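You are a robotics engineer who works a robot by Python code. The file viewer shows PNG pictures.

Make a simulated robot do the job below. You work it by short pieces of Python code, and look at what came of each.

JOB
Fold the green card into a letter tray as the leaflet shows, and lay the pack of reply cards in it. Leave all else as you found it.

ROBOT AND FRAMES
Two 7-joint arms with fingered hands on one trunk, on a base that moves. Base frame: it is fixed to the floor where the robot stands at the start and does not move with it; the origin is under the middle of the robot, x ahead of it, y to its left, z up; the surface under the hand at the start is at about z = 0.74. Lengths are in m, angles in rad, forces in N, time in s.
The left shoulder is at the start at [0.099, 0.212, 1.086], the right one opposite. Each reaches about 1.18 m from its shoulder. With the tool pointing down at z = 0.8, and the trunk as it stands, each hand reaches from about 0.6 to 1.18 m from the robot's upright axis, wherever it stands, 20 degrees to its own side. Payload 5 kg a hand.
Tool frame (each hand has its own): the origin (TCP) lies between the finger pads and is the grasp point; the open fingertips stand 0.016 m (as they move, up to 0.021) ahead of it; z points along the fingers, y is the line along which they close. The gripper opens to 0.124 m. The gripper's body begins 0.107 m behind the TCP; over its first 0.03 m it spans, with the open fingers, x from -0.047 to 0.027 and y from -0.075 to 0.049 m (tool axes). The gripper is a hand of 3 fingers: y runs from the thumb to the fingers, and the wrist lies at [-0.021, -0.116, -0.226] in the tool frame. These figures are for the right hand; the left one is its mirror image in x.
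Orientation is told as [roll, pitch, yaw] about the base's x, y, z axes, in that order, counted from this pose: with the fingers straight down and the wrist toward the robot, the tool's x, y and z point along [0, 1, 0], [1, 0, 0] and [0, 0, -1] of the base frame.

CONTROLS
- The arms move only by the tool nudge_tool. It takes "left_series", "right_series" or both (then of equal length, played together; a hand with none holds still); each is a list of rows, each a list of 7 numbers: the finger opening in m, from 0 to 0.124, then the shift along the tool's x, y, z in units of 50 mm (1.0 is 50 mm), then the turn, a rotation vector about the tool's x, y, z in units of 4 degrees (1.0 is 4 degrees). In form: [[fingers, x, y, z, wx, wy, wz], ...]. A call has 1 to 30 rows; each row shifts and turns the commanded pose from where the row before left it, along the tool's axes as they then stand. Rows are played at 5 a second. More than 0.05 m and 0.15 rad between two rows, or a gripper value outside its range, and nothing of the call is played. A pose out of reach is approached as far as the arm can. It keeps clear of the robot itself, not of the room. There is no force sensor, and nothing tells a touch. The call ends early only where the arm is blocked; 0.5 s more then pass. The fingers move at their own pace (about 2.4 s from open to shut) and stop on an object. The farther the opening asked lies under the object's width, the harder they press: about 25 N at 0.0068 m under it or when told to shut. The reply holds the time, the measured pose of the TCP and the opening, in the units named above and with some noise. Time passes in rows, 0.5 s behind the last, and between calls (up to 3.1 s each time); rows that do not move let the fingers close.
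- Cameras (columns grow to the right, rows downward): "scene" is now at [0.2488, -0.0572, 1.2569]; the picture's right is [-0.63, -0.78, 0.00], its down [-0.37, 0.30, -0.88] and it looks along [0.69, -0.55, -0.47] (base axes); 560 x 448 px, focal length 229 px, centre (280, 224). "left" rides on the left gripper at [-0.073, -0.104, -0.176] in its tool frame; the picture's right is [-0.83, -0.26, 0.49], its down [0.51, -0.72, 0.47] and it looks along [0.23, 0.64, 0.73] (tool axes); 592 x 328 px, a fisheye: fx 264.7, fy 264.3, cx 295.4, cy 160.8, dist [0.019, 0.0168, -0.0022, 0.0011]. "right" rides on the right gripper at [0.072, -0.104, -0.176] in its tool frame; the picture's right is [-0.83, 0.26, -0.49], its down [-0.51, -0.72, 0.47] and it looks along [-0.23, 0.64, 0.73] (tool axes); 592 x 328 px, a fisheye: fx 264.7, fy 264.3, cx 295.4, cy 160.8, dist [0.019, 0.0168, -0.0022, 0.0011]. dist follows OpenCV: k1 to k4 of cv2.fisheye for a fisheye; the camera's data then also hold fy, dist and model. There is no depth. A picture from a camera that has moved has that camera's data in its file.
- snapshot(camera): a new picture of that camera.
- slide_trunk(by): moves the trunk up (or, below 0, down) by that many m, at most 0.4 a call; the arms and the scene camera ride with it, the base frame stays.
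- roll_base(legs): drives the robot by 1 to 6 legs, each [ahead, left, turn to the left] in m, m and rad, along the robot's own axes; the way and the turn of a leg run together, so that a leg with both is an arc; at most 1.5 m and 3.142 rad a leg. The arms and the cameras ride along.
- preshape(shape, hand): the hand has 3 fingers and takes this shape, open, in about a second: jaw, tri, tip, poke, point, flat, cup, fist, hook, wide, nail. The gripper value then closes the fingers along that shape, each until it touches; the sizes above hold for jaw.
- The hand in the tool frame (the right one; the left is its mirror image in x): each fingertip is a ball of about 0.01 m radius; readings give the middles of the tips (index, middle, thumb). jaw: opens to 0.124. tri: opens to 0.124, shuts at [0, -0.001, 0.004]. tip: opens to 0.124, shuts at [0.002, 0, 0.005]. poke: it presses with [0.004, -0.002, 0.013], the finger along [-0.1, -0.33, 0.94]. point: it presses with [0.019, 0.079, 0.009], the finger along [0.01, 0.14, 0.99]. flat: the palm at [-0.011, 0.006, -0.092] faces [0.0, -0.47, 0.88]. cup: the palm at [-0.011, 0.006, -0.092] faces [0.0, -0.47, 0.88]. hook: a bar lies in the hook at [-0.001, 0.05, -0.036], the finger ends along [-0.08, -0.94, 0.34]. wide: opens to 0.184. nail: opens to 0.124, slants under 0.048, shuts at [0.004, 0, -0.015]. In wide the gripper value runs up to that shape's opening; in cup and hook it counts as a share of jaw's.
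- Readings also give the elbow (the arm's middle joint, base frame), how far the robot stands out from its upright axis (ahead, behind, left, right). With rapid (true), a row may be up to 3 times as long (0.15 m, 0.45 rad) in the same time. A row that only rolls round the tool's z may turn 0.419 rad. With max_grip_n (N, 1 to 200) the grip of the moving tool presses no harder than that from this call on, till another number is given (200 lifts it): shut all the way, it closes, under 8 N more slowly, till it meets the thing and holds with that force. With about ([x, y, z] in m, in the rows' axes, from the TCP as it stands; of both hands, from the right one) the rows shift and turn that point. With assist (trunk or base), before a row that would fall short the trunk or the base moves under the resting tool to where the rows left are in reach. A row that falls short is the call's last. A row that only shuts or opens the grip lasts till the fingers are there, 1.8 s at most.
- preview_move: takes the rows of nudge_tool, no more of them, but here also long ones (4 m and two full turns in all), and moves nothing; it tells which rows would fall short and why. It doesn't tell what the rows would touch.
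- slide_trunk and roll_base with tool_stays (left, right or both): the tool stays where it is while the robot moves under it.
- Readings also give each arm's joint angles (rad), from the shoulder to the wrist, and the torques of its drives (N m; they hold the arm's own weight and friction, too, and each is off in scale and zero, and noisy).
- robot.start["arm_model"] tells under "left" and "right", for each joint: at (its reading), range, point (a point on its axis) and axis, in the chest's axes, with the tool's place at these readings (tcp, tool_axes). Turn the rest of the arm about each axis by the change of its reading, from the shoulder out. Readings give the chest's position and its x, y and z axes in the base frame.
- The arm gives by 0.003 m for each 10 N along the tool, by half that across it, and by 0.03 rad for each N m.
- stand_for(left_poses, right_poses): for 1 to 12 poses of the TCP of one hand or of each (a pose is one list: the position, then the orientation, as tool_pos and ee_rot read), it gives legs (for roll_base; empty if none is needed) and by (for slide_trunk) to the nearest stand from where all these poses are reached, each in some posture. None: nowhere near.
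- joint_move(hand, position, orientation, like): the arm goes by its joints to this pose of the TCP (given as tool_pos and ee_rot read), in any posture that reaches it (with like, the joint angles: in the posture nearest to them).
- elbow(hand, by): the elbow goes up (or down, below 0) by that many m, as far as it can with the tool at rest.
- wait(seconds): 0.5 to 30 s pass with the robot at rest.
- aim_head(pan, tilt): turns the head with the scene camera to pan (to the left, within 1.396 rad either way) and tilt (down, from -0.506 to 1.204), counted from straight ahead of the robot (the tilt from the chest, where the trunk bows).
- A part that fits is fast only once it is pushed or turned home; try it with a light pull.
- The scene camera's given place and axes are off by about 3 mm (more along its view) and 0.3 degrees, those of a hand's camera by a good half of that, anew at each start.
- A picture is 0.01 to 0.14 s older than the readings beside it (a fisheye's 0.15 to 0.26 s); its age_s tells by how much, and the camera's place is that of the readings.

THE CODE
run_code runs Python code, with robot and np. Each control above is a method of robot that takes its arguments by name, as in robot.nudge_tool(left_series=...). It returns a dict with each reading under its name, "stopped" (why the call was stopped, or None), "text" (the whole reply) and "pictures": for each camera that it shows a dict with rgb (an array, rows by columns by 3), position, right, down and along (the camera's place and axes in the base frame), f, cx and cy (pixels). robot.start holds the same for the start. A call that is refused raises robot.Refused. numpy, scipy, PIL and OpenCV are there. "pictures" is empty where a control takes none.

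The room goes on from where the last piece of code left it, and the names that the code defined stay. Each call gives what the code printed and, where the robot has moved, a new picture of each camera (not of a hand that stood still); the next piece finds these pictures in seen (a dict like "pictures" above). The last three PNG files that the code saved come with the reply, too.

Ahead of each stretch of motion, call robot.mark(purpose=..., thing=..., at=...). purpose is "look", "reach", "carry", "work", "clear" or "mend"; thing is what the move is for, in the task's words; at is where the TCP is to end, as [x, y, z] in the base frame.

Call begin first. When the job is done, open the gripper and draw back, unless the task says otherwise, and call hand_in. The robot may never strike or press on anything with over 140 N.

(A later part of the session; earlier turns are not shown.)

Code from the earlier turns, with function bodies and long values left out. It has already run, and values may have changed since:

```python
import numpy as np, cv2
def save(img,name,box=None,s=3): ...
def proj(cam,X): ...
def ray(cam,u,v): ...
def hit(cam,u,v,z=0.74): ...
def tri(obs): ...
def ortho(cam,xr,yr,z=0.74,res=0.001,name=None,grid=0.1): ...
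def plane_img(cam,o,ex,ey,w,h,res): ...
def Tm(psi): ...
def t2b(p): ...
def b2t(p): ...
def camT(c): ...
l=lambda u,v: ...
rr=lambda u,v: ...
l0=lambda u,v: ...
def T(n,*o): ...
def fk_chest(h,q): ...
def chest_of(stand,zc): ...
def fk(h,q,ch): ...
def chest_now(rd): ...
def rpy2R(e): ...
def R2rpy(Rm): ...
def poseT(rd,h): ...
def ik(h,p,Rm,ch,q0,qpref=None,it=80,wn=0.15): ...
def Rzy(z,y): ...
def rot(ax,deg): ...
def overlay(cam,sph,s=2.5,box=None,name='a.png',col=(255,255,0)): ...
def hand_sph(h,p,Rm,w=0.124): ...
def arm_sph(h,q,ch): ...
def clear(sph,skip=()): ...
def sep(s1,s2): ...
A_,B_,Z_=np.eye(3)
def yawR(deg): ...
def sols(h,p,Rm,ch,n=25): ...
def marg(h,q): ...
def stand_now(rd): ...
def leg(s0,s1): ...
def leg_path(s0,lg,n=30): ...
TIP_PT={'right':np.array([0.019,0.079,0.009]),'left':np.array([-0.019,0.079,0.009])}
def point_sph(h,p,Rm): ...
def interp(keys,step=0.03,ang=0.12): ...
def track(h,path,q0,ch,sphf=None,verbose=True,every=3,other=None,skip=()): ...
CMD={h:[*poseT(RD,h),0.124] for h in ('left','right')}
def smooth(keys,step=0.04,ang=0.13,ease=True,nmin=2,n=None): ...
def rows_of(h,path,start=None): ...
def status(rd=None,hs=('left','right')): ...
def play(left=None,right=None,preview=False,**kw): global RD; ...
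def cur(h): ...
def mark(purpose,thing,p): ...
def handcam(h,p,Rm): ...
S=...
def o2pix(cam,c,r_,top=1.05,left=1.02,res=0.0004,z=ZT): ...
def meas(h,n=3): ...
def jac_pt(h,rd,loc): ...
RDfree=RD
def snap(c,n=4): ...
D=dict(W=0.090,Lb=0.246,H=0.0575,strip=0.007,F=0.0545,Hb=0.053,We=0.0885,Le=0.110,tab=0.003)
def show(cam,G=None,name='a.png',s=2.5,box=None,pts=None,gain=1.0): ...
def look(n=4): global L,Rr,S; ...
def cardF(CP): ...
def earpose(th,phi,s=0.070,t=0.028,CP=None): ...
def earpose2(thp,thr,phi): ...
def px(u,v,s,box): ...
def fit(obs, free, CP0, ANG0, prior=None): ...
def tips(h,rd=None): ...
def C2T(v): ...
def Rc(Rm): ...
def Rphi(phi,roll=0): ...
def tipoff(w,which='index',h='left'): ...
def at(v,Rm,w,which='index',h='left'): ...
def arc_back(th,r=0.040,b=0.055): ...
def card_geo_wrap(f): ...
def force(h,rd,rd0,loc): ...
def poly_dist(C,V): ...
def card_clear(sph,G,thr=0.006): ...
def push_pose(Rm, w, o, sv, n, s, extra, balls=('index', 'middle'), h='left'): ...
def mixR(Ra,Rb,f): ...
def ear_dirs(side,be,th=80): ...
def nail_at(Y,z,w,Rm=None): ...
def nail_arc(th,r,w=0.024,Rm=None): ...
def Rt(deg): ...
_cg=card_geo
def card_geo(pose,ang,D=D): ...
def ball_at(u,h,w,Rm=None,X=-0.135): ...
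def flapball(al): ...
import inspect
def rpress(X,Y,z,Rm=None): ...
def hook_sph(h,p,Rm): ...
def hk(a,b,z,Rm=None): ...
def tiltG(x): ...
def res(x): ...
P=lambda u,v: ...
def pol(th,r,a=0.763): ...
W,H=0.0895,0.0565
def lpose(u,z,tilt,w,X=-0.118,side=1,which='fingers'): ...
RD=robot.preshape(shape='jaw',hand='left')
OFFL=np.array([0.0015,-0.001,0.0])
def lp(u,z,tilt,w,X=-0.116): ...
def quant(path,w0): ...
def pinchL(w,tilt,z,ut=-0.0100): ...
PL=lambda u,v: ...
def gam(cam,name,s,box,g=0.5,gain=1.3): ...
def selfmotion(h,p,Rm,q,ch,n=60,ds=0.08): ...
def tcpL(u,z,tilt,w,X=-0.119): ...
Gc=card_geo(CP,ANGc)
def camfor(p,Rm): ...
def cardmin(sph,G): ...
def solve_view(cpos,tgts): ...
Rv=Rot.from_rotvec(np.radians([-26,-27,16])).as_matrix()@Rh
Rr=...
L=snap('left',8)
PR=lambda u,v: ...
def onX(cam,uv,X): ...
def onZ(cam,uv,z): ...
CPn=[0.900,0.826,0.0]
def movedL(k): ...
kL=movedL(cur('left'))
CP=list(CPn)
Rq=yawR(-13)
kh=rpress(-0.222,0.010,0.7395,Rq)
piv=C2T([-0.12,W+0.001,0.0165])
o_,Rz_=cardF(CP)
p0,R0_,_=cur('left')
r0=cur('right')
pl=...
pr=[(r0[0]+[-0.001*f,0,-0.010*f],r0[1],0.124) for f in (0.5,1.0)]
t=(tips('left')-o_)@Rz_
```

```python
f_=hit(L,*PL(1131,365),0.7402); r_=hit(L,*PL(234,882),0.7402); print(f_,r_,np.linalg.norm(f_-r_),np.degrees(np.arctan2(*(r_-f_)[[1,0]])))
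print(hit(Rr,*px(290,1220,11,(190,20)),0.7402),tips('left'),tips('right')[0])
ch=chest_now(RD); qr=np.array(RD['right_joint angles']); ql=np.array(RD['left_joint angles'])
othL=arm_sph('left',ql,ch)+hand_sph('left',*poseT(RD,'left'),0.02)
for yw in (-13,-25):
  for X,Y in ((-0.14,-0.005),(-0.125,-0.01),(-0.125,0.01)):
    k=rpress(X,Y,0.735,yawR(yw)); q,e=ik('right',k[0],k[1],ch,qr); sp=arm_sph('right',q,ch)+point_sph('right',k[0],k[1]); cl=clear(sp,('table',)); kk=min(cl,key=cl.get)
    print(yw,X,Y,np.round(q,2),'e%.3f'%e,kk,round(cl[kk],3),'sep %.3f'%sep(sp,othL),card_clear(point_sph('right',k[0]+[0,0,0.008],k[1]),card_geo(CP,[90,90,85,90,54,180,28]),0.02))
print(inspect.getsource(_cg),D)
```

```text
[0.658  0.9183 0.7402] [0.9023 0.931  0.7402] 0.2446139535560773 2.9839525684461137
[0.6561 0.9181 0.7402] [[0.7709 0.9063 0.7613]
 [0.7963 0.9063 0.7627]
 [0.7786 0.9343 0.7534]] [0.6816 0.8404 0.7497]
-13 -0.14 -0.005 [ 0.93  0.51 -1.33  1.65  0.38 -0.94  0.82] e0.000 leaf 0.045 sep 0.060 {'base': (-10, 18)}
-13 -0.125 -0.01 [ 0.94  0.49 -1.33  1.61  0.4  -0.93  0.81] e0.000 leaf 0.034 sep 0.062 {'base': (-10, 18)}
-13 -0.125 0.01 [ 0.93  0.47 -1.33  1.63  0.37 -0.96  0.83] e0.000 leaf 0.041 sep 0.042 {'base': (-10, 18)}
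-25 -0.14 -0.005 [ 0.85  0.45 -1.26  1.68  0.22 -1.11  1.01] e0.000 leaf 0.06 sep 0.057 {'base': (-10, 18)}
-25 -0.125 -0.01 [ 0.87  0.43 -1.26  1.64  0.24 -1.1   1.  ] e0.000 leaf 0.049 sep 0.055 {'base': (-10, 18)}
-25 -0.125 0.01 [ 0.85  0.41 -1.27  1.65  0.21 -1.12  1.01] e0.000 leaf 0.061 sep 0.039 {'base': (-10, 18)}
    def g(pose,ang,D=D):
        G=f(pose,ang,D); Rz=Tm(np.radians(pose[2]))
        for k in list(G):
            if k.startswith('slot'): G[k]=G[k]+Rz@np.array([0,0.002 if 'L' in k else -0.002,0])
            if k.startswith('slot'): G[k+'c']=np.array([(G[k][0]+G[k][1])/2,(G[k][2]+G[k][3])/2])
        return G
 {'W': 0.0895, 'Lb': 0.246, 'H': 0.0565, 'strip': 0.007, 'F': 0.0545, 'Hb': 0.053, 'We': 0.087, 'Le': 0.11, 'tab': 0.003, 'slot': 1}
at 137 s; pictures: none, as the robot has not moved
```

```python
CP=[0.907,0.8405,3.0]; o0,R0c=cardF(CP); CPn=[0.905,0.819,0.0]; o1,R1c=cardF(CPn); Md=R1c@R0c.T
pm,Rm_=poseT(RD,'left'); kL=movedL((np.array([pm[0]-0.0015,pm[1]+0.001,0.7612]),CMD['left'][1],0.0)); print(kL[0]-cur('left')[0])
CP=list(CPn); o_,Rz_=cardF(CP)
Rq=yawR(-25); kh=rpress(-0.124,-0.006,0.728,Rq); r0=cur('right')
up=lambda k,z:(np.array([k[0][0],k[0][1],z]),k[1],k[2])
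pr=[up(r0,0.741),up(r0,0.753)]+smooth([up(r0,0.753),((up(r0,0.765)[0]*0.75+up(kh,0.765)[0]*0.25),mixR(r0[1],Rq,0.25),0.124),up(kh,0.762)],step=0.03)+[up(kh,0.756)]
pl=[cur('left')]*2+smooth([cur('left'),kL],n=len(pr)-4); pl+=[pl[-1]]*2
pr+=[up(kh,z) for z in (0.748,0.740,0.733,0.728)]
mark('work','green card (square it, hold its floor in line with the pinch)',kh[0])
play(left=pl,right=pr)
RD0=RD
t=(tips('left')-o_)@Rz_; print('X,u,z',np.round(np.c_[t[:,0],W-t[:,1],t[:,2]],4),RD['left_fingertips'],RD['left_joint torques'],force('right',RD,RDfree,TIP_PT['right']))
look(3); gam(Rr,'a.png',2.5,None,0.7,1.2)
p0,R0_,_=cur('left')
pl=[(p0+[0,db,dz],R0_,0.0) for db,dz in ((0.002,0.0005),(0.004,0.001),(0.0065,0.0015),(0.009,0.002),(0.011,0.002),(0.012,0.002))]
mark('work','left flap of the green card (press its tabs into the slots)',pl[-1][0])
play(left=pl)
look(6)
t=(tips('left')-o_)@Rz_; print('X,u,z',np.round(np.c_[t[:,0],W-t[:,1],t[:,2]],4),RD['left_fingertips'],RD['left_joint torques'],force('right',RD,RDfree,TIP_PT['right']))
gam(Rr,'b.png',2.5,None,0.7,1.2); gam(L,'c.png',4,(150,60,500,328),0.7,1.25)
```

```text
[ 0.0018 -0.0172 -0.0017]
left p [0.7834 0.9082 0.7576] err mm [ 2.1 -2.  -3.6] rot deg [ 0.3 -0.4  0.3] w 0.0152 q [ 1.12  0.92 -1.62  1.58  2.27 -0.12 -1.22] el [0.75 1.46 1.17] sill 0.139
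right p [0.7044 0.8312 0.7421] err mm [ 3.   2.1 14.1] rot deg [-0.8 -4.3 -0. ] w 0.0 q [ 0.86  0.44 -1.26  1.65  0.17 -1.05  1.04] el [0.17 0.7  1.02] leaf 0.054
X,u,z [[-0.1312  0.0153  0.0184]
 [-0.1073  0.0178  0.0196]
 [-0.122  -0.0084  0.0124]] [[-0.0089, 0.0151, 0.0036], [0.0151, 0.0167, 0.0031], [-0.0008, -0.0096, 0.0012]] [22.53, 17.26, 15.9, 4.88, 1.35, -0.64, 0.08] [-13.4437   2.9529  28.3538]
left p [0.7835 0.9156 0.7599] err mm [ 2.2 -6.6 -3.3] rot deg [ 0.2 -0.3  0.2] w 0.0136 q [ 1.11  0.94 -1.61  1.6   2.26 -0.12 -1.22] el [0.75 1.47 1.17] sill 0.141
X,u,z [[-0.1306  0.0098  0.0215]
 [-0.1072  0.0104  0.0219]
 [-0.1218 -0.0157  0.0147]] [[-0.0083, 0.0171, 0.0036], [0.0151, 0.0167, 0.0031], [-0.0008, -0.0096, 0.0012]] [22.62, 22.62, 15.57, 4.66, 1.32, -0.91, -0.09] [-8.0977  7.5042 26.9523]
at 142 s; pictures: scene, right, left, a.png, b.png, c.png
```

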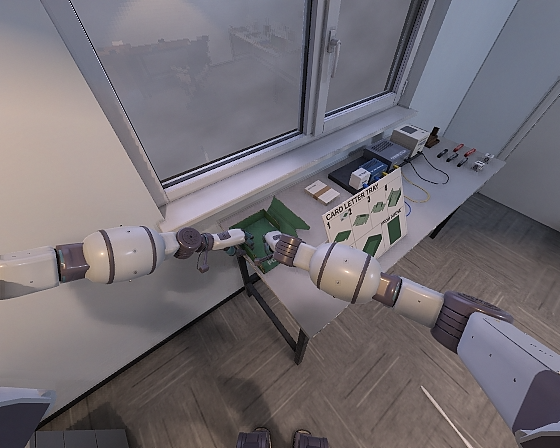

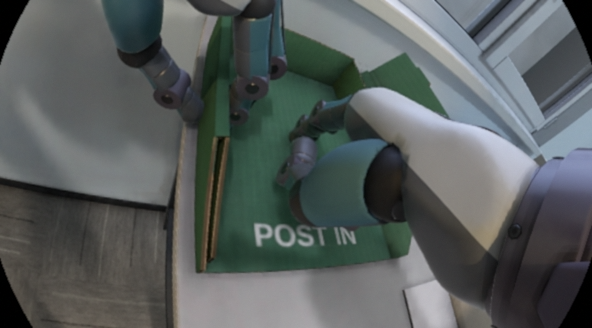

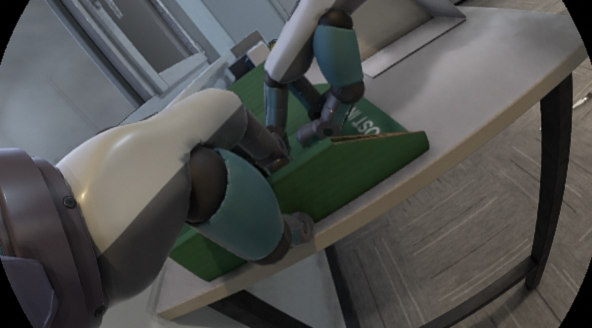

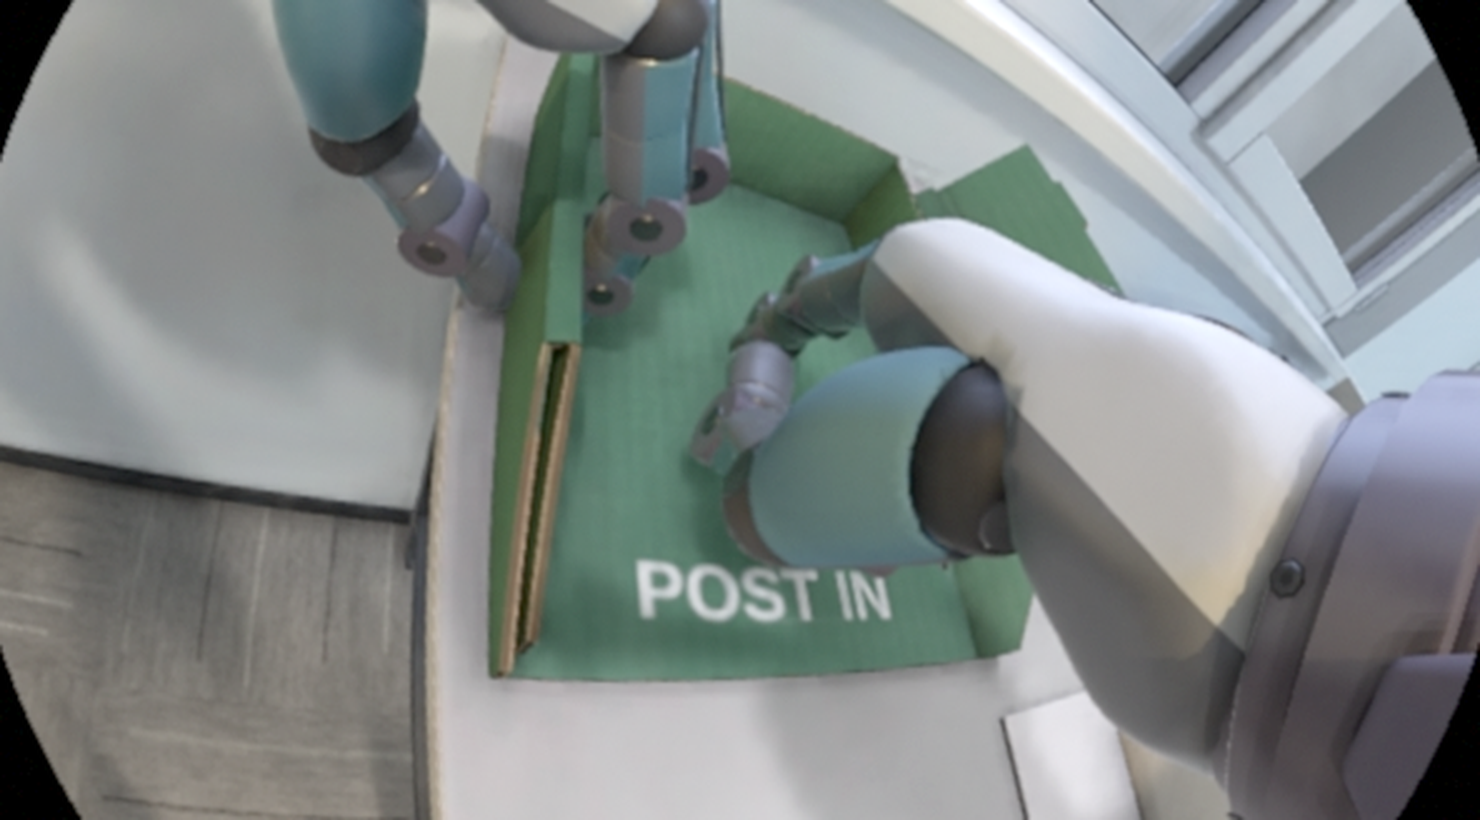

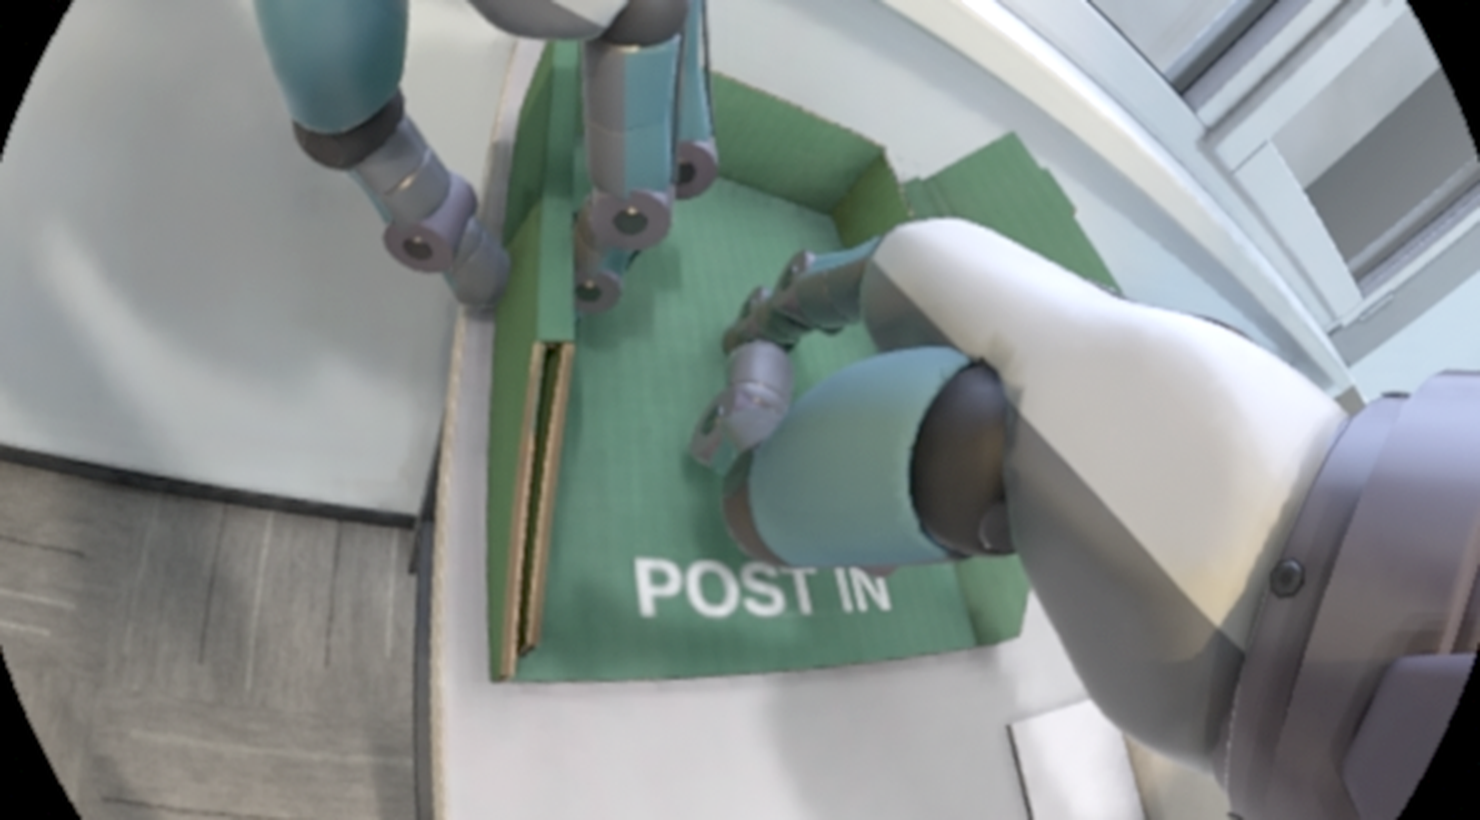

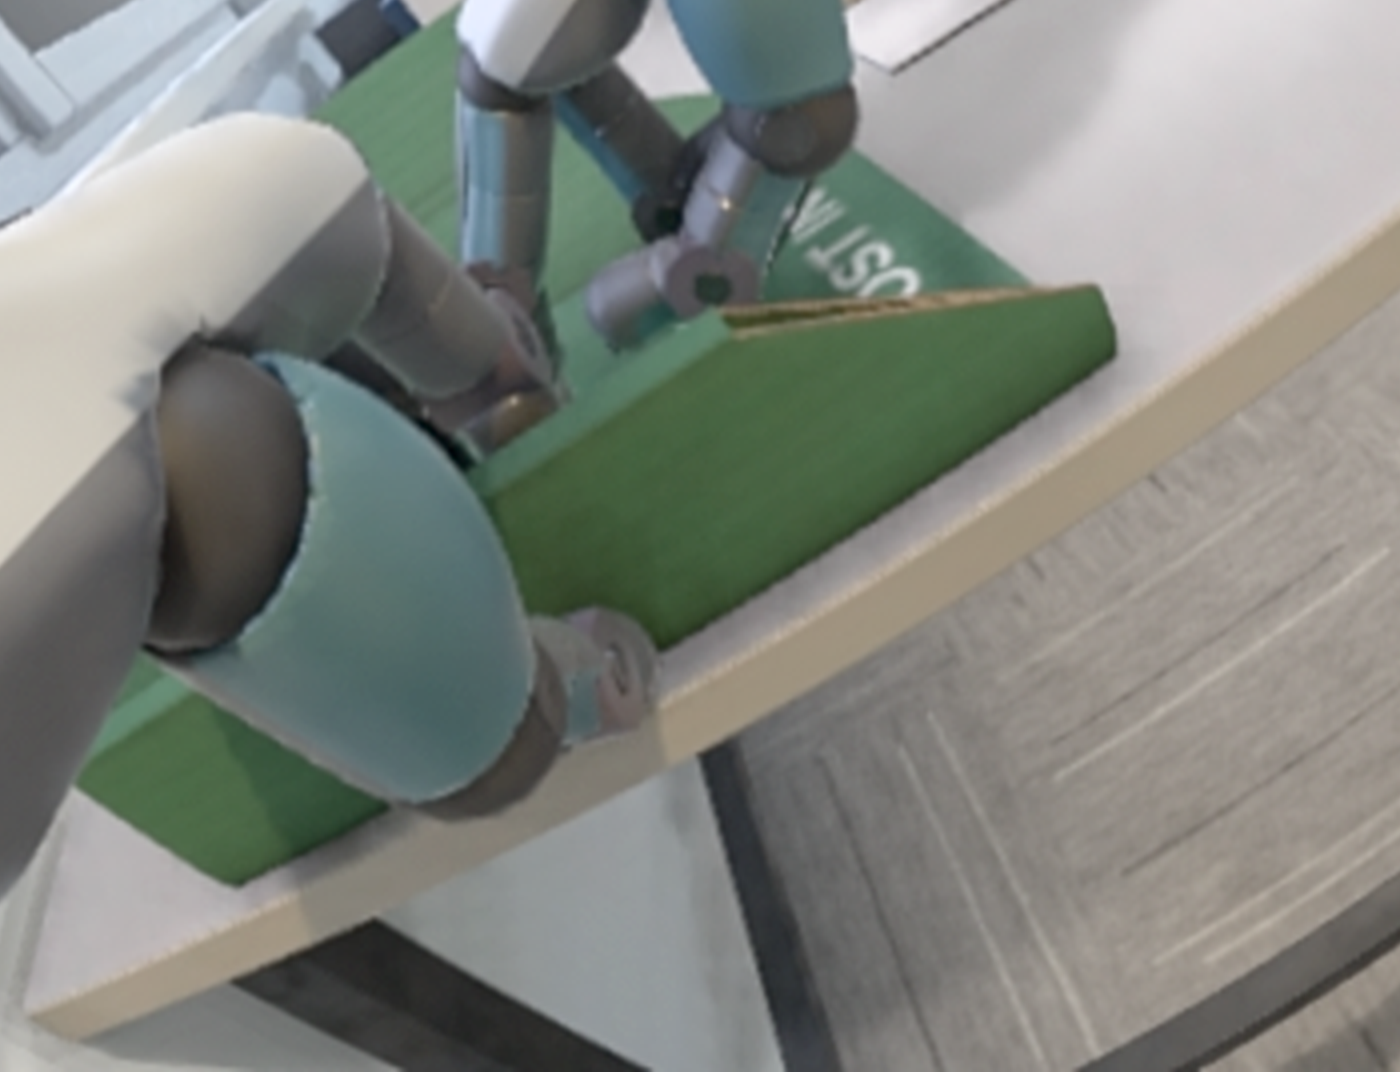

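```python
gam(Rr,'a.png',7,(170,110,290,290),0.6,1.3)
p0,R0_,_=cur('left'); r0=cur('right')
pl=[(p0+[0,-0.006,-0.001],R0_,0.0),(p0+[0,-0.010,-0.001],R0_,0.02),(p0+[0,-0.011,0.001],R0_,0.03),(p0+[0,-0.011,0.003],R0_,0.04),(p0+[0,-0.011,0.005],R0_,0.045)]
pr=[up(r0,z) for z in (0.731,0.735,0.739)]
mark('clear','left flap of the green card',pl[-1][0])
play(left=pl,right=pr)
look(6)
t=(tips('left')-o_)@Rz_; print('X,u,z',np.round(np.c_[t[:,0],W-t[:,1],t[:,2]],4),RD['left_fingertips'])
gam(Rr,'b.png',7,(170,110,290,290),0.6,1.3); gam(L,'c.png',4,(150,60,500,328),0.7,1.25)
```

```text
left p [0.7829 0.9084 0.7682] err mm [ 1.6 -2.8  0. ] rot deg [-0.1 -0.3  0.2] w 0.041 q [ 1.14  0.93 -1.63  1.6   2.26 -0.11 -1.19] el [0.75 1.46 1.18] sill 0.144
right p [0.7067 0.8288 0.7475] err mm [ 5.3 -0.4  8.5] rot deg [-0.4 -2.2  0.2] w 0.1192 q [ 0.88  0.43 -1.26  1.64  0.22 -1.08  1.01] el [0.17 0.71 1.02] leaf 0.049
X,u,z [[-0.1317  0.0324  0.034 ]
 [-0.1076  0.0309  0.0328]
 [-0.1205 -0.0283  0.014 ]] [[-0.008, 0.033, 0.005], [0.016, 0.0301, 0.0053], [0.0001, -0.0313, 0.0028]]
at 143 s; pictures: scene, right, left, a.png, b.png, c.png
```

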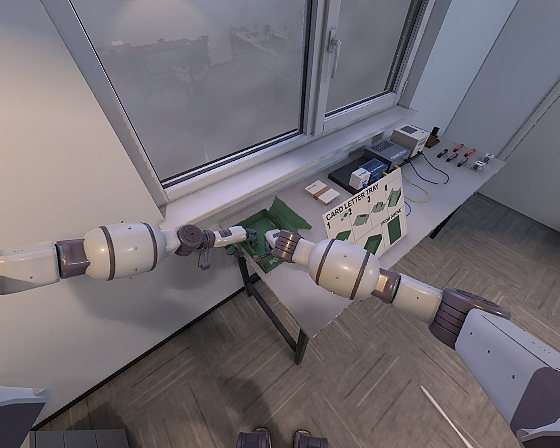

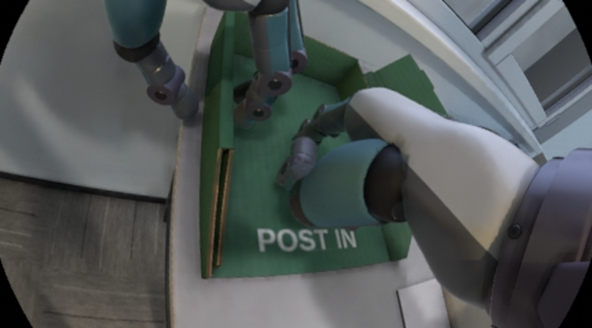

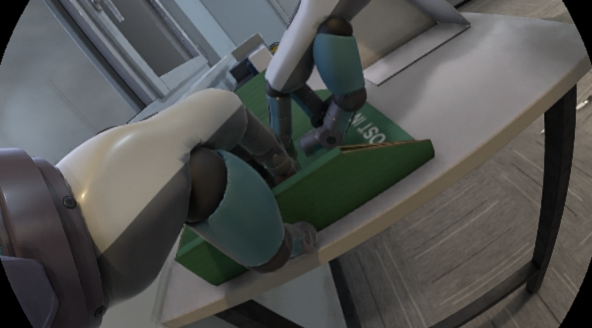

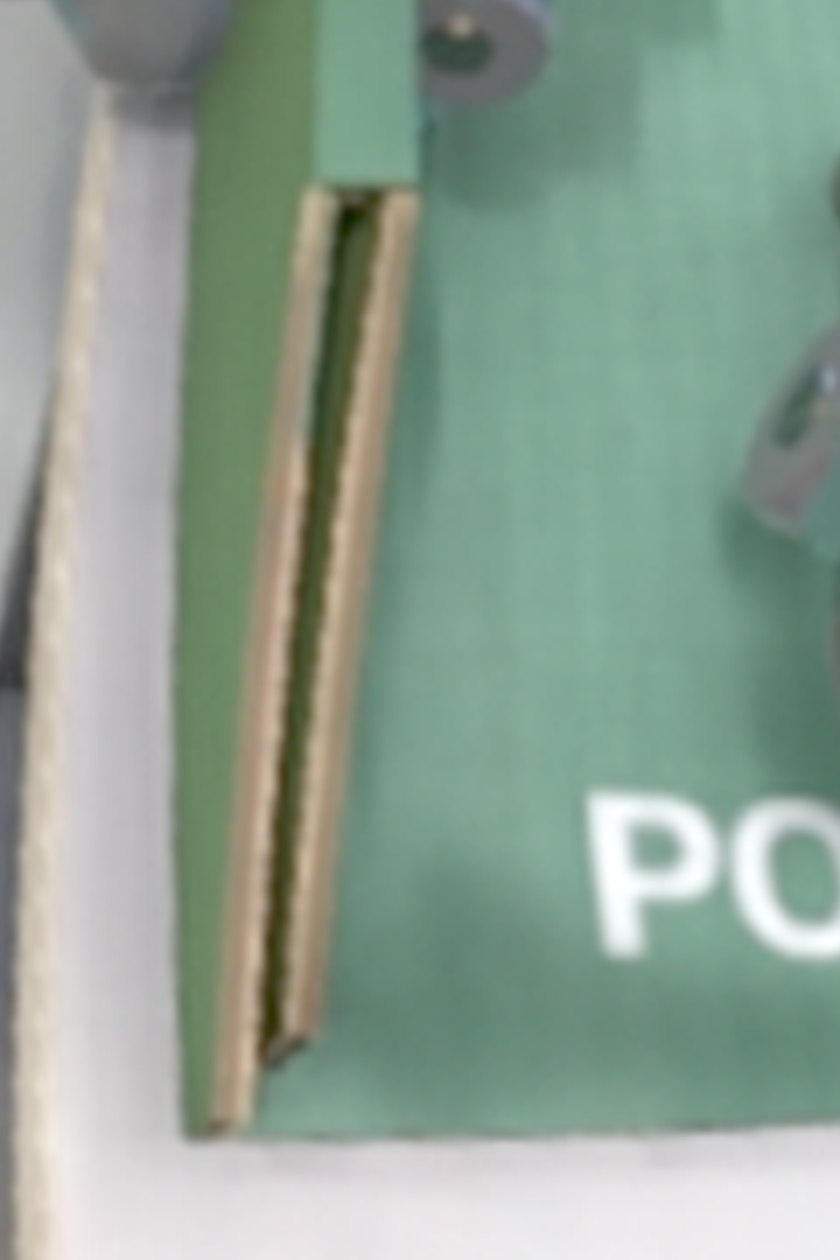

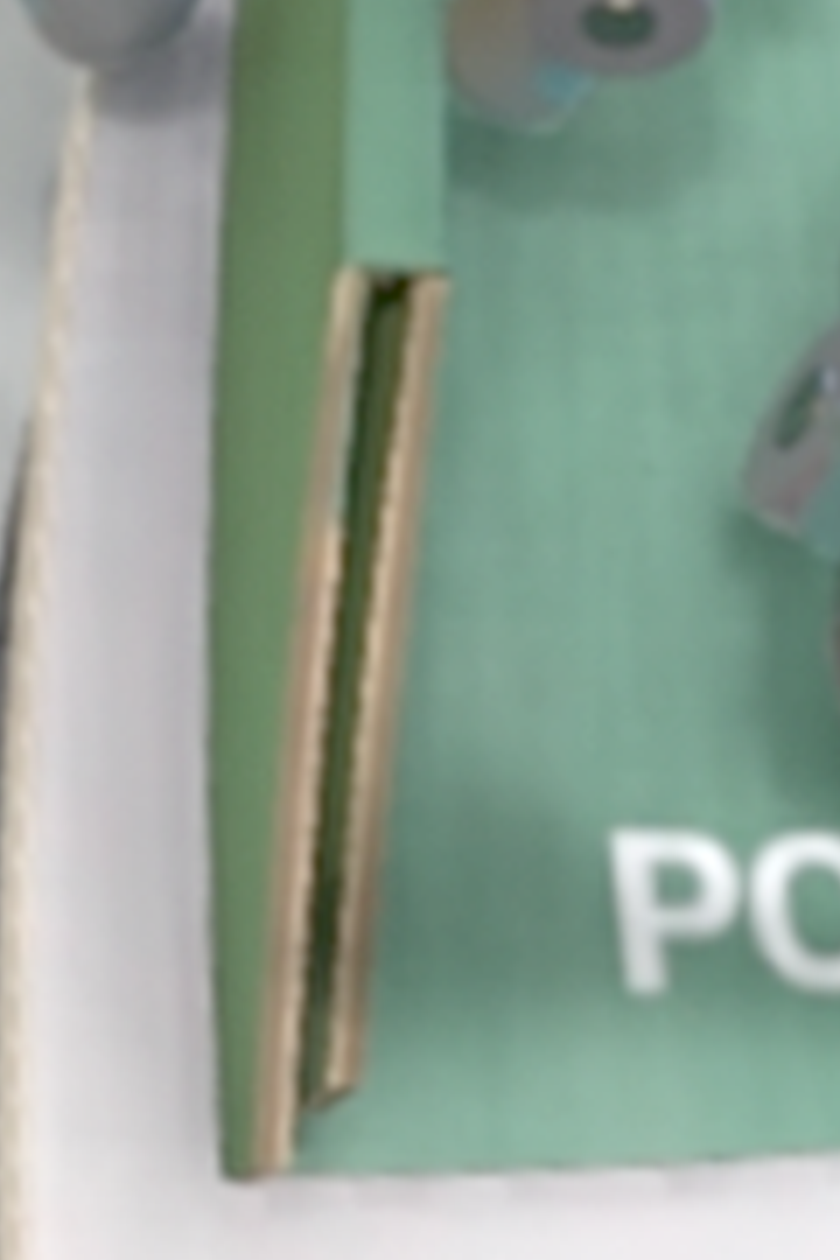

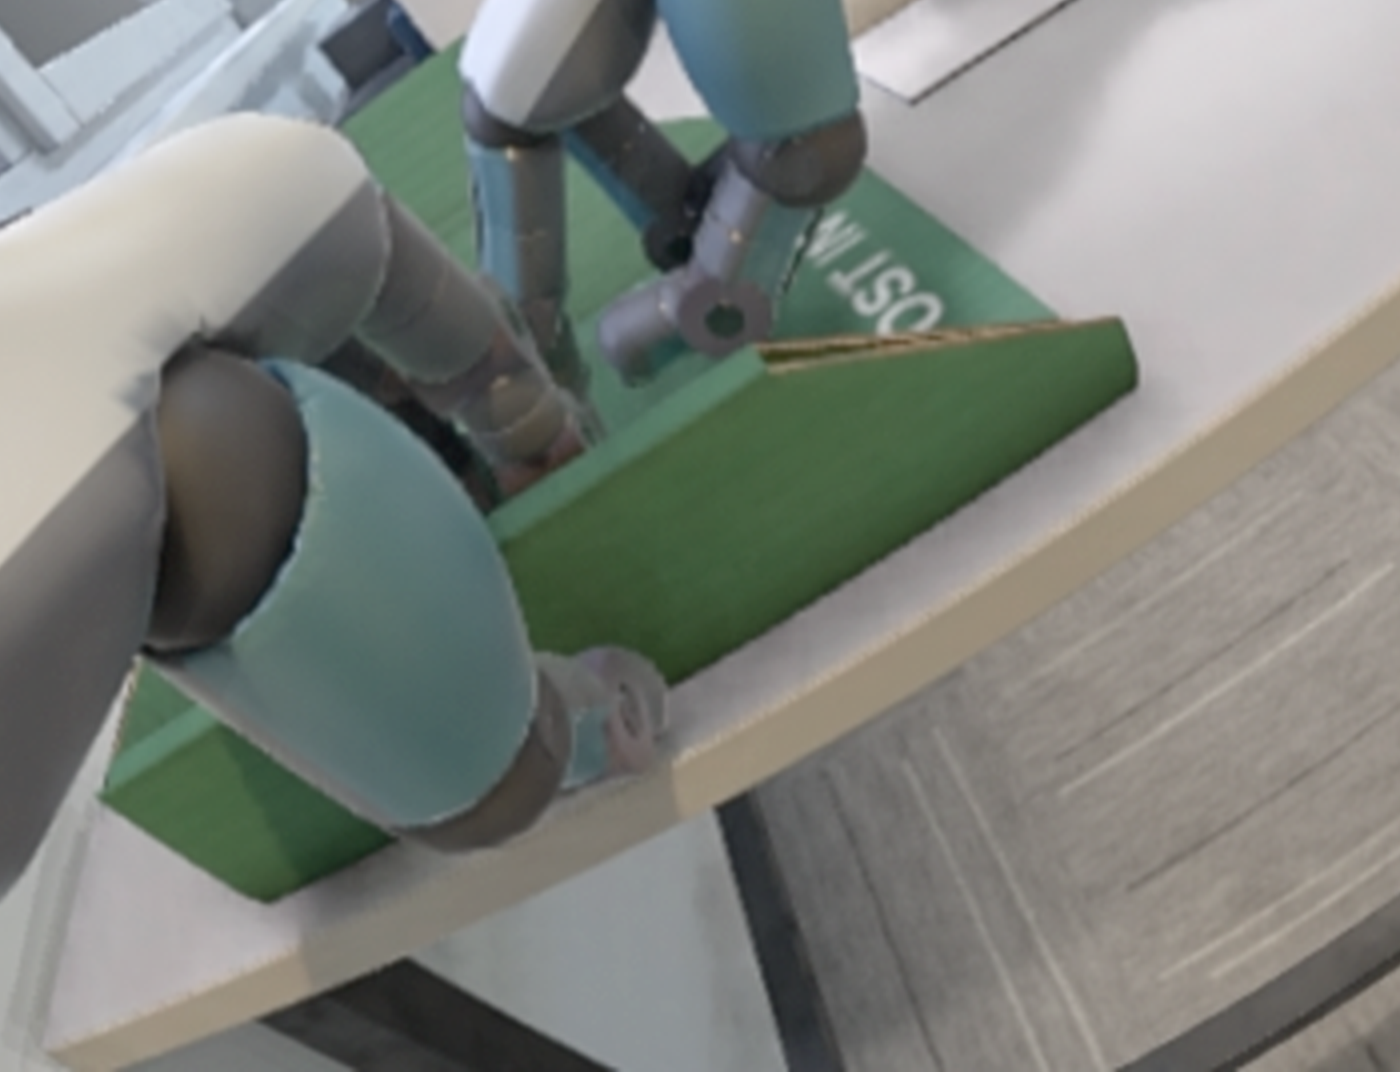

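```python
look(12)
gam(L,'a.png',16,(325,130,365,165),0.7,1.25); gam(Rr,'b.png',16,(205,135,250,170),0.7,1.25)
PR=lambda u,v:px(u,v,7,(170,110))
for k,(r_,l_) in {'flap root':((432,277),(757,349)),'wall top':((352,273),(768,371)),'wall front top':((268,1168),(1120,318)),'wall front bot':((222,1178),(1138,385))}.items():
    X,e=tri([(Rr,*PR(*r_)),(L,*PL(*l_))]); c=(X-o_)@Rz_; print(k,'X %.4f u %.4f z %.4f'%(c[0],W-c[1],c[2]),e)
f_=hit(L,*PL(1138,385),0.7402); r_=hit(L,*PL(268,904),0.7402); print(f_,r_,np.linalg.norm(f_-r_),np.degrees(np.arctan2(*(r_-f_)[[1,0]])))
print((L['position']-o_)@Rz_,(Rr['position']-o_)@Rz_)
```

```text
flap root X -0.1815 u 0.0090 z 0.0535 [array([ 0.6, -1. ]), array([0.9, 0.2])]
wall top X -0.1813 u 0.0024 z 0.0520 [array([ 0.8, -1.3]), array([1.2, 0.2])]
wall front top X -0.2493 u 0.0045 z 0.0147 [array([ 1.1, -1.9]), array([ 1.6, -0.2])]
wall front bot X -0.2479 u 0.0041 z -0.0035 [array([ 1.1, -1.8]), array([ 1.6, -0.2])]
[0.6594 0.9065 0.7402] [0.9007 0.9121 0.7402] 0.24141511246252756 1.3227132224341653
[-0.1857  0.2517  0.1568] [-0.2719  0.1219  0.178 ]
at 143 s; pictures: a.png, b.png
```

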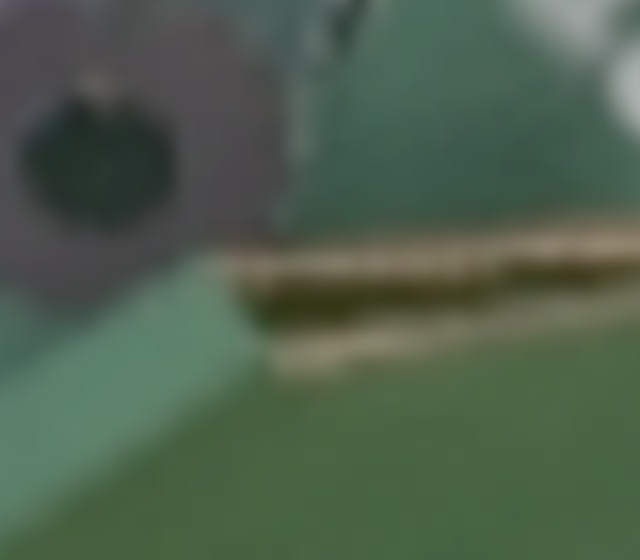

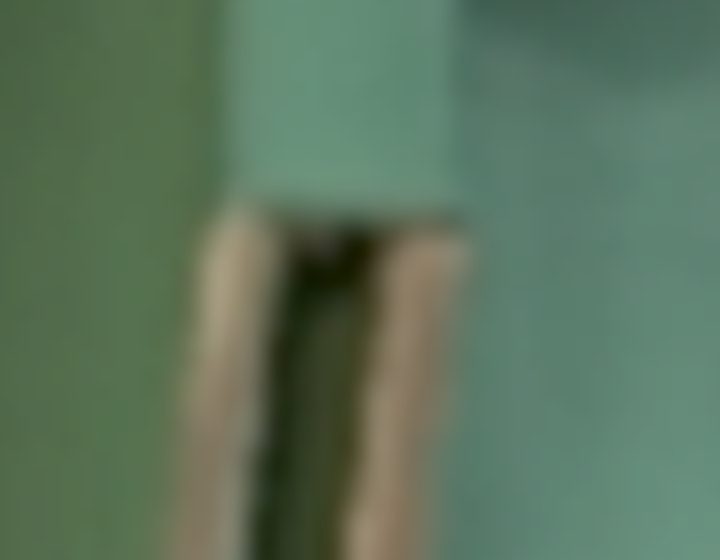

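```python
CP=[0.903,0.8205,1.2]; o_,Rz_=cardF(CP)
XR=-0.105
def rp_(u,z,tilt,w,X=XR,off=OFFL):
    Rm=Rt(tilt); p,Rm,w=at([X,-(W-u),z],Rm,w,'thumb'); return (p-off,Rm,w)
KR=[(-0.072,0.088,-12,.06),(-0.045,0.089,-14,.06),(-0.020,0.094,-15,.06),(0.004,0.096,-15,.056),(0.025,0.092,-15,.052),(0.038,0.081,-15,.048),(0.042,0.069,-15,.044),(0.042,0.057,-15,.04),(0.040,0.046,-13,.034),(0.036,0.032,-9,.028),(0.031,0.019,-4,.022),(0.018,0.024,-18,.006)]
kr=[rp_(*k) for k in KR]
ch=chest_now(RD); qr=np.array(RD['right_joint angles']); ql=np.array(RD['left_joint angles'])
p0=cur('left')
way=[p0,(p0[0]+[0,0.0,0.05],Rt(17),0.055),(np.array([0.80,0.87,0.885]),Rt(8),0.06),(np.array([0.80,0.74,0.895]),Rt(-4),0.06),rp_(-0.074,0.125,-11,0.06),kr[0]]
pw=smooth(way,step=0.04); print(len(pw))
qs=track('left',pw,ql,ch,every=2)
qs2=track('left',kr,qs[-1],ch,every=1,skip=('table',))
SPH=[arm_sph('left',q,ch)+hand_sph('left',*k) for q,k in zip(qs2,kr)]
SPW=[arm_sph('left',q,ch)+hand_sph('left',*k) for q,k in zip(qs,pw)]
Gs=[{k:v for k,v in card_geo(CP,[90,90,90,90,92,180,f]).items() if k in('flapR','wallL','flapL')} for f in (45,65,80,95,110,130)]
best=[]
for yw in (-15,-25,-35):
  for pit in (0,10):
    Rm=yawR(yw)@rot([1,0,0],pit)
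    if (Rm@[0,0,1])[0]<-1e-6: Rm=yawR(yw)@rot([1,0,0],-pit)
    for X in (-0.13,-0.15,-0.17,-0.19):
      for Y in (0.01,0.02,0.03):
        p=C2T([X,Y,0.0115])-Rm@np.array([0.019,0.079,-0.001]); q,e=ik('right',p,Rm,ch,qr); hs=point_sph('right',p,Rm); sp=arm_sph('right',q,ch)+hs
        a_=min(sep(sp,s) for s in SPH); w_=min(sep(sp,s) for s in SPW); b_=min(cardmin(hs,g) for g in Gs); c_=clear(sp,('table',))['leaf']
        best.append((min(a_,w_,b_*1.5,c_),yw,pit,X,Y,round(a_,3),round(w_,3),round(b_,3),round(c_,3)))
best.sort(reverse=True)
for b_ in best[:14]: print(b_[1:])
for X in (-0.13,-0.15,-0.17): print([b_[1:] for b_ in best if b_[3]==X][:2])
```

```text
13
0 [0.781 0.911 0.782] [ 1.24  0.95 -1.75  1.64  2.25 -0.06 -1.11] e0.000 m0.61 table 0.021 el [0.76 1.46 1.2 ] 
2 [0.787 0.903 0.848] [ 1.79  0.84 -2.35  1.76  2.43  0.12 -0.94] e0.000 m0.21 table 0.087 el [0.8  1.39 1.34] 
4 [0.8   0.845 0.889] [ 2.01  0.58 -2.54  1.69  2.7   0.05 -0.9 ] e0.028 m0.03 wall2 0.131 el [0.79 1.27 1.44] 
5 [0.8   0.806 0.893] [ 2.04  0.44 -2.54  1.61  2.76 -0.   -0.84] e0.061 m0.03 table 0.139 el [0.78 1.21 1.45] 
6 [0.8   0.767 0.895] [ 2.04  0.34 -2.54  1.51  2.62 -0.08 -0.61] e0.069 m0.03 table 0.138 el [0.76 1.16 1.46] 
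7 [0.8   0.728 0.895] [ 1.99  0.28 -2.54  1.38  2.38 -0.2  -0.34] e0.017 m0.03 table 0.136 el [0.75 1.14 1.44] 
8 [0.8   0.689 0.891] [ 1.94  0.21 -2.51  1.25  2.39 -0.29 -0.35] e0.000 m0.05 table 0.131 el [0.74 1.11 1.42] 
10 [0.801 0.617 0.866] [ 1.79  0.06 -2.43  0.9   2.43 -0.51 -0.4 ] e0.000 m0.13 table 0.104 el [0.7  1.04 1.35] 
12 [0.801 0.617 0.823] [ 1.7   0.02 -2.42  0.78  2.43 -0.55 -0.44] e0.000 m0.14 table 0.060 el [0.68 1.03 1.3 ] 
0 [0.801 0.617 0.823] [ 1.7   0.02 -2.42  0.78  2.43 -0.55 -0.44] e0.000 m0.14 leaf 0.107 el [0.68 1.03 1.3 ] 
1 [0.8   0.645 0.823] [ 1.74  0.05 -2.46  0.88  2.42 -0.53 -0.4 ] e0.000 m0.10 leaf 0.107 el [0.7  1.04 1.32] 
2 [0.8   0.67  0.827] [ 1.79  0.09 -2.5   0.98  2.41 -0.49 -0.37] e0.000 m0.07 leaf 0.108 el [0.71 1.06 1.35] 
3 [0.799 0.696 0.83 ] [ 1.83  0.13 -2.53  1.08  2.39 -0.44 -0.34] e0.000 m0.04 leaf 0.112 el [0.72 1.07 1.36] 
4 [0.799 0.719 0.826] [ 1.85  0.17 -2.54  1.16  2.34 -0.41 -0.3 ] e0.000 m0.03 leaf 0.118 el [0.73 1.09 1.37] 
5 [0.798 0.733 0.816] [ 1.84  0.19 -2.54  1.19  2.29 -0.38 -0.27] e0.000 m0.03 leaf 0.123 el [0.74 1.1  1.37] 
6 [0.798 0.739 0.804] [ 1.83  0.2  -2.54  1.19  2.28 -0.37 -0.27] e0.000 m0.03 leaf 0.125 el [0.74 1.1  1.36] 
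7 [0.798 0.741 0.793] [ 1.81  0.19 -2.54  1.17  2.28 -0.37 -0.28] e0.000 m0.03 leaf 0.126 el [0.74 1.1  1.35] 
8 [0.798 0.742 0.783] [ 1.79  0.21 -2.53  1.18  2.27 -0.32 -0.29] e0.000 m0.04 leaf 0.131 el [0.74 1.1  1.35] 
9 [0.798 0.741 0.772] [ 1.76  0.24 -2.51  1.2   2.25 -0.24 -0.31] e0.000 m0.06 sill 0.137 el [0.75 1.12 1.33] 
10 [0.798 0.739 0.761] [ 1.73  0.28 -2.47  1.21  2.24 -0.15 -0.35] e0.000 m0.09 sill 0.134 el [0.75 1.14 1.32] 
11 [0.798 0.734 0.763] [ 1.73  0.15 -2.52  1.05  2.29 -0.44 -0.31] e0.000 m0.05 leaf 0.120 el [0.72 1.08 1.32] 
(-25, 0, -0.19, 0.03, np.float64(0.08), np.float64(0.051), np.float64(0.031), np.float64(0.104))
(-25, 10, -0.19, 0.03, np.float64(0.1), np.float64(0.054), np.float64(0.028), np.float64(0.122))
(-25, 10, -0.19, 0.02, np.float64(0.093), np.float64(0.058), np.float64(0.027), np.float64(0.118))
(-15, 10, -0.19, 0.03, np.float64(0.1), np.float64(0.055), np.float64(0.026), np.float64(0.097))
(-35, 10, -0.19, 0.01, np.float64(0.087), np.float64(0.061), np.float64(0.026), np.float64(0.124))
(-15, 10, -0.17, 0.03, np.float64(0.086), np.float64(0.037), np.float64(0.025), np.float64(0.097))
(-35, 0, -0.19, 0.02, np.float64(0.078), np.float64(0.055), np.float64(0.024), np.float64(0.11))
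(-15, 0, -0.19, 0.03, np.float64(0.079), np.float64(0.051), np.float64(0.023), np.float64(0.089))
(-15, 0, -0.17, 0.03, np.float64(0.065), np.float64(0.034), np.float64(0.023), np.float64(0.08))
(-25, 10, -0.17, 0.02, np.float64(0.08), np.float64(0.041), np.float64(0.023), np.float64(0.106))
(-25, 0, -0.19, 0.02, np.float64(0.078), np.float64(0.055), np.float64(0.022), np.float64(0.1))
(-25, 0, -0.17, 0.02, np.float64(0.065), np.float64(0.039), np.float64(0.022), np.float64(0.087))
(-35, 0, -0.19, 0.01, np.float64(0.076), np.float64(0.06), np.float64(0.022), np.float64(0.105))
(-35, 0, -0.17, 0.01, np.float64(0.063), np.float64(0.045), np.float64(0.021), np.float64(0.094))
[(-25, 10, -0.13, 0.01, np.float64(0.048), np.float64(0.024), np.float64(0.012), np.float64(0.078)), (-15, 10, -0.13, 0.02, np.float64(0.055), np.float64(0.019), np.float64(0.012), np.float64(0.067))]
[(-25, 0, -0.15, 0.02, np.float64(0.053), np.float64(0.025), np.float64(0.019), np.float64(0.075)), (-35, 0, -0.15, 0.01, np.float64(0.051), np.float64(0.031), np.float64(0.015), np.float64(0.084))]
[(-15, 10, -0.17, 0.03, np.float64(0.086), np.float64(0.037), np.float64(0.025), np.float64(0.097)), (-15, 0, -0.17, 0.03, np.float64(0.065), np.float64(0.034), np.float64(0.023), np.float64(0.08))]
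at 143 s; pictures: none, as the robot has not moved
```

```python
x=play(left=pw+kr[1:],preview=True)
for k in (cur('left'),way[1],way[2]):
    q,e=ik('left',k[0],k[1],ch,ql); print('--',np.round(k[0],3),e)
    for qq,el in selfmotion('left',k[0],k[1],q,ch,n=50,ds=0.08)[::7]: print('  ',np.round(qq,2),np.round(el,2))
qn=np.array([1.0,0.7,-1.1,1.6,1.03,-0.9,0.0])
for k in (way[2],way[3],kr[0],kr[5],kr[-2],kr[-1]):
    q,e=ik('left',k[0],k[1],ch,qn); print(np.round(q,2),e,np.round(fk('left',q,ch)[2][3],2))
```

```text
24 rows; left hand would fall short: row 6 (row 6: joint 3, 5 at its end (1 is at the shoulder); short by 0.009 m and 0.035 rad; another posture of the arm reaches the last pose; with assist the robot looks for a place from which the rows are in reach)
left fingertips at the last pose, as now bent (base frame): [[1.03, -0.247, 0.749], [1.045, -0.266, 0.749], [1.083, -0.218, 0.77]]
-- [0.781 0.911 0.768] 4.901182564818581e-05
   [ 1.24  0.93 -1.78  1.61  2.95 -0.08 -1.82] [0.76 1.45 1.2 ]
   [ 1.23  0.93 -1.76  1.61  2.83 -0.08 -1.72] [0.76 1.45 1.2 ]
   [ 1.23  0.93 -1.76  1.61  2.83 -0.08 -1.72] [0.76 1.45 1.2 ]
   [ 1.23  0.93 -1.77  1.61  2.89 -0.08 -1.77] [0.76 1.45 1.2 ]
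   [ 1.23  0.93 -1.77  1.61  2.89 -0.08 -1.77] [0.76 1.45 1.2 ]
   [ 1.24  0.93 -1.78  1.61  2.95 -0.08 -1.82] [0.76 1.45 1.2 ]
   [ 1.21  0.93 -1.73  1.61  2.66 -0.09 -1.56] [0.76 1.46 1.19]
   [ 1.13  0.94 -1.62  1.61  2.26 -0.12 -1.19] [0.75 1.47 1.18]
   [ 1.01  0.93 -1.44  1.61  1.93 -0.19 -0.93] [0.74 1.48 1.15]
   [ 0.77  0.89 -1.09  1.61  1.65 -0.35 -0.8 ] [0.7  1.49 1.1 ]
   [ 0.53  0.76 -0.7   1.61  1.46 -0.57 -0.81] [0.64 1.49 1.03]
   [ 0.37  0.54 -0.34  1.61  1.28 -0.84 -0.89] [0.56 1.46 0.96]
   [ 0.32  0.27 -0.03  1.61  1.08 -1.12 -1.03] [0.48 1.38 0.91]
   [ 0.35 -0.02  0.27  1.61  0.87 -1.37 -1.21] [0.41 1.28 0.9 ]
   [ 0.46 -0.27  0.57  1.61  0.62 -1.57 -1.43] [0.38 1.17 0.92]
-- [0.781 0.911 0.818] 3.886530463229099e-05
   [ 1.82  0.76 -2.54  1.74  1.9   0.32 -0.36] [0.81 1.35 1.35]
   [ 1.82  0.76 -2.54  1.74  1.9   0.32 -0.36] [0.81 1.35 1.35]
   [ 1.82  0.76 -2.54  1.74  1.9   0.32 -0.36] [0.81 1.35 1.35]
   [ 1.82  0.76 -2.54  1.74  1.9   0.32 -0.36] [0.81 1.35 1.35]
   [ 1.82  0.76 -2.54  1.74  1.9   0.32 -0.36] [0.81 1.35 1.35]
   [ 1.82  0.76 -2.54  1.74  1.9   0.32 -0.36] [0.81 1.35 1.35]
   [ 1.71  0.85 -2.34  1.74  1.99  0.19 -0.55] [0.8  1.4  1.32]
   [ 1.59  0.91 -2.16  1.74  2.29  0.1  -0.94] [0.79 1.43 1.29]
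   [ 1.53  0.93 -2.08  1.74  2.61  0.08 -1.29] [0.79 1.44 1.27]
   [ 1.49  0.94 -2.02  1.74  2.99  0.07 -1.69] [0.79 1.44 1.27]
   [ 1.5   0.94 -2.03  1.74  2.89  0.07 -1.58] [0.79 1.44 1.27]
   [ 1.49  0.94 -2.02  1.74  3.    0.07 -1.7 ] [0.79 1.44 1.27]
   [ 1.5   0.94 -2.03  1.74  2.89  0.07 -1.58] [0.79 1.44 1.27]
   [ 1.49  0.95 -2.01  1.74  3.05  0.06 -1.76] [0.79 1.44 1.26]
   [ 1.5   0.94 -2.03  1.74  2.94  0.07 -1.64] [0.79 1.44 1.27]
-- [0.8   0.87  0.885] 0.0011762348470613334
   [ 1.98  0.67 -2.54  1.73  2.51  0.08 -0.8 ] [0.8  1.32 1.42]
   [ 1.96  0.69 -2.5   1.73  2.83  0.07 -1.14] [0.8  1.32 1.41]
   [ 1.96  0.7  -2.49  1.73  2.94  0.06 -1.26] [0.8  1.33 1.41]
   [ 1.97  0.69 -2.5   1.73  2.83  0.07 -1.14] [0.8  1.32 1.41]
   [ 1.96  0.7  -2.48  1.73  3.    0.06 -1.32] [0.8  1.33 1.41]
   [ 1.96  0.69 -2.5   1.73  2.89  0.06 -1.2 ] [0.8  1.33 1.41]
   [ 1.96  0.7  -2.48  1.73  3.    0.06 -1.32] [0.8  1.33 1.41]
   [ 1.96  0.69 -2.5   1.73  2.89  0.06 -1.2 ] [0.8  1.33 1.41]
[ 0.95  0.85 -1.04  1.73  1.16 -0.75 -0.15] 1.7303720073999882e-06 [0.73 1.45 1.13]
[ 1.16  0.52 -1.12  1.42  1.1  -1.03 -0.1 ] 1.02556884039289e-06 [0.74 1.28 1.13]
[ 1.27  0.13 -1.17  0.78  1.13 -1.02 -0.3 ] 1.0620945780875454e-05 [0.67 1.09 1.15]
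[ 1.18  0.39 -1.2   1.19  1.08 -1.1  -0.15] 9.23554135353624e-06 [0.72 1.22 1.12]
[ 1.06  0.44 -1.16  1.21  1.08 -0.85 -0.22] 3.638339748170205e-06 [0.71 1.26 1.08]
[ 1.16  0.33 -1.22  1.05  1.08 -1.07 -0.2 ] 3.026847065984541e-05 [0.7  1.19 1.11]
at 143 s; pictures: scene
```

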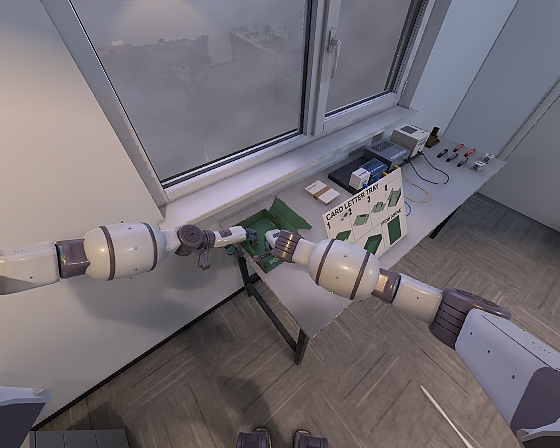

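```python
mark('reach','right flap of the green card',kr[0][0])
RD=robot.elbow(hand='left',by=-0.11); status(RD,('left',)); print(RD['stopped'])
ch=chest_now(RD); ql=np.array(RD['left_joint angles']); qr=np.array(RD['right_joint angles'])
p0=cur('left')
way=[p0,(p0[0]+[0.002,0.002,0.055],Rt(16),0.055),(np.array([0.80,0.86,0.883]),Rt(7),0.06),(np.array([0.80,0.74,0.888]),Rt(-4),0.06),rp_(-0.074,0.128,-11,0.06),kr[0]]
pw=quant(smooth(way,step=0.04),0.045)
x=play(left=pw+kr[1:],preview=True)
if 'every row is in reach' in x['text']:
    r0=cur('right'); kh=rpress(-0.160,0.020,0.738,Rq)
    pr=[r0]*3+[up(r0,0.749),up(r0,0.758)]+[(up(r0,0.761)[0]*(1-f)+up(kh,0.761)[0]*f,Rq,0.124) for f in (0.3,0.7)]+[up(kh,z) for z in (0.758,0.751,0.744,0.738)]
    qs=track('left',pw,ql,ch,verbose=False); pr+= [pr[-1]]*(len(pw)-len(pr))
    print([round(sep(arm_sph('left',q,ch)+hand_sph('left',*k),point_sph('right',r[0],r[1])),3) for q,k,r in zip(qs,pw,pr)])
    Gn=card_geo(CP,[90,90,88,90,53,180,28]); print([round(cardmin(hand_sph('left',*k),Gn),3) for k in pw])
    play(left=pw[:5],right=pr[:5]) if False else None
    play(left=pw,right=pr)
    look(4)
    show(L,Gn,'a.png',2.5,gain=1.3); show(Rr,Gn,'b.png',2.5,gain=1.3); show(S,None,'c.png',5,(170,170,350,320))
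```

```text
left p [0.7825 0.9086 0.768 ] err mm [ 1.1 -2.6 -0.2] rot deg [-0.1 -0.3  0.2] w 0.0459 q [ 0.67  0.84 -0.94  1.6   1.56 -0.43 -0.78] el [0.68 1.5  1.07] sill 0.146
None
24 rows; every row is in reach
left fingertips at the last pose, as now bent (base frame): [[1.031, -0.247, 0.749], [1.044, -0.267, 0.749], [1.085, -0.217, 0.771]]
[np.float64(0.039), np.float64(0.039), np.float64(0.041), np.float64(0.043), np.float64(0.046), np.float64(0.056), np.float64(0.069), np.float64(0.1), np.float64(0.129), np.float64(0.151), np.float64(0.147), np.float64(0.133), np.float64(0.127)]
[np.float64(0.01), np.float64(0.02), np.float64(0.04), np.float64(0.058), np.float64(0.072), np.float64(0.079), np.float64(0.045), np.float64(0.023), np.float64(0.035), np.float64(0.026), np.float64(0.026), np.float64(0.018), np.float64(0.017)]
left p [0.8019 0.6141 0.8232] err mm [ 1.1 -3.2 -0.1] rot deg [ 0.2 -0.3  0. ] w 0.0587 q [ 1.25  0.11 -1.12  0.76  1.08 -1.03 -0.32] el [0.67 1.09 1.14] leaf 0.142
right p [0.6641 0.8527 0.7447] err mm [ 1.1 -0.6  6.7] rot deg [-0.6 -2.5 -0.1] w 0.0004 q [ 0.83  0.48 -1.28  1.76  0.15 -1.13  1.07] el [0.14 0.7  1.01] leaf 0.084
at 148 s; pictures: scene, right, left, a.png, b.png, c.png
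```

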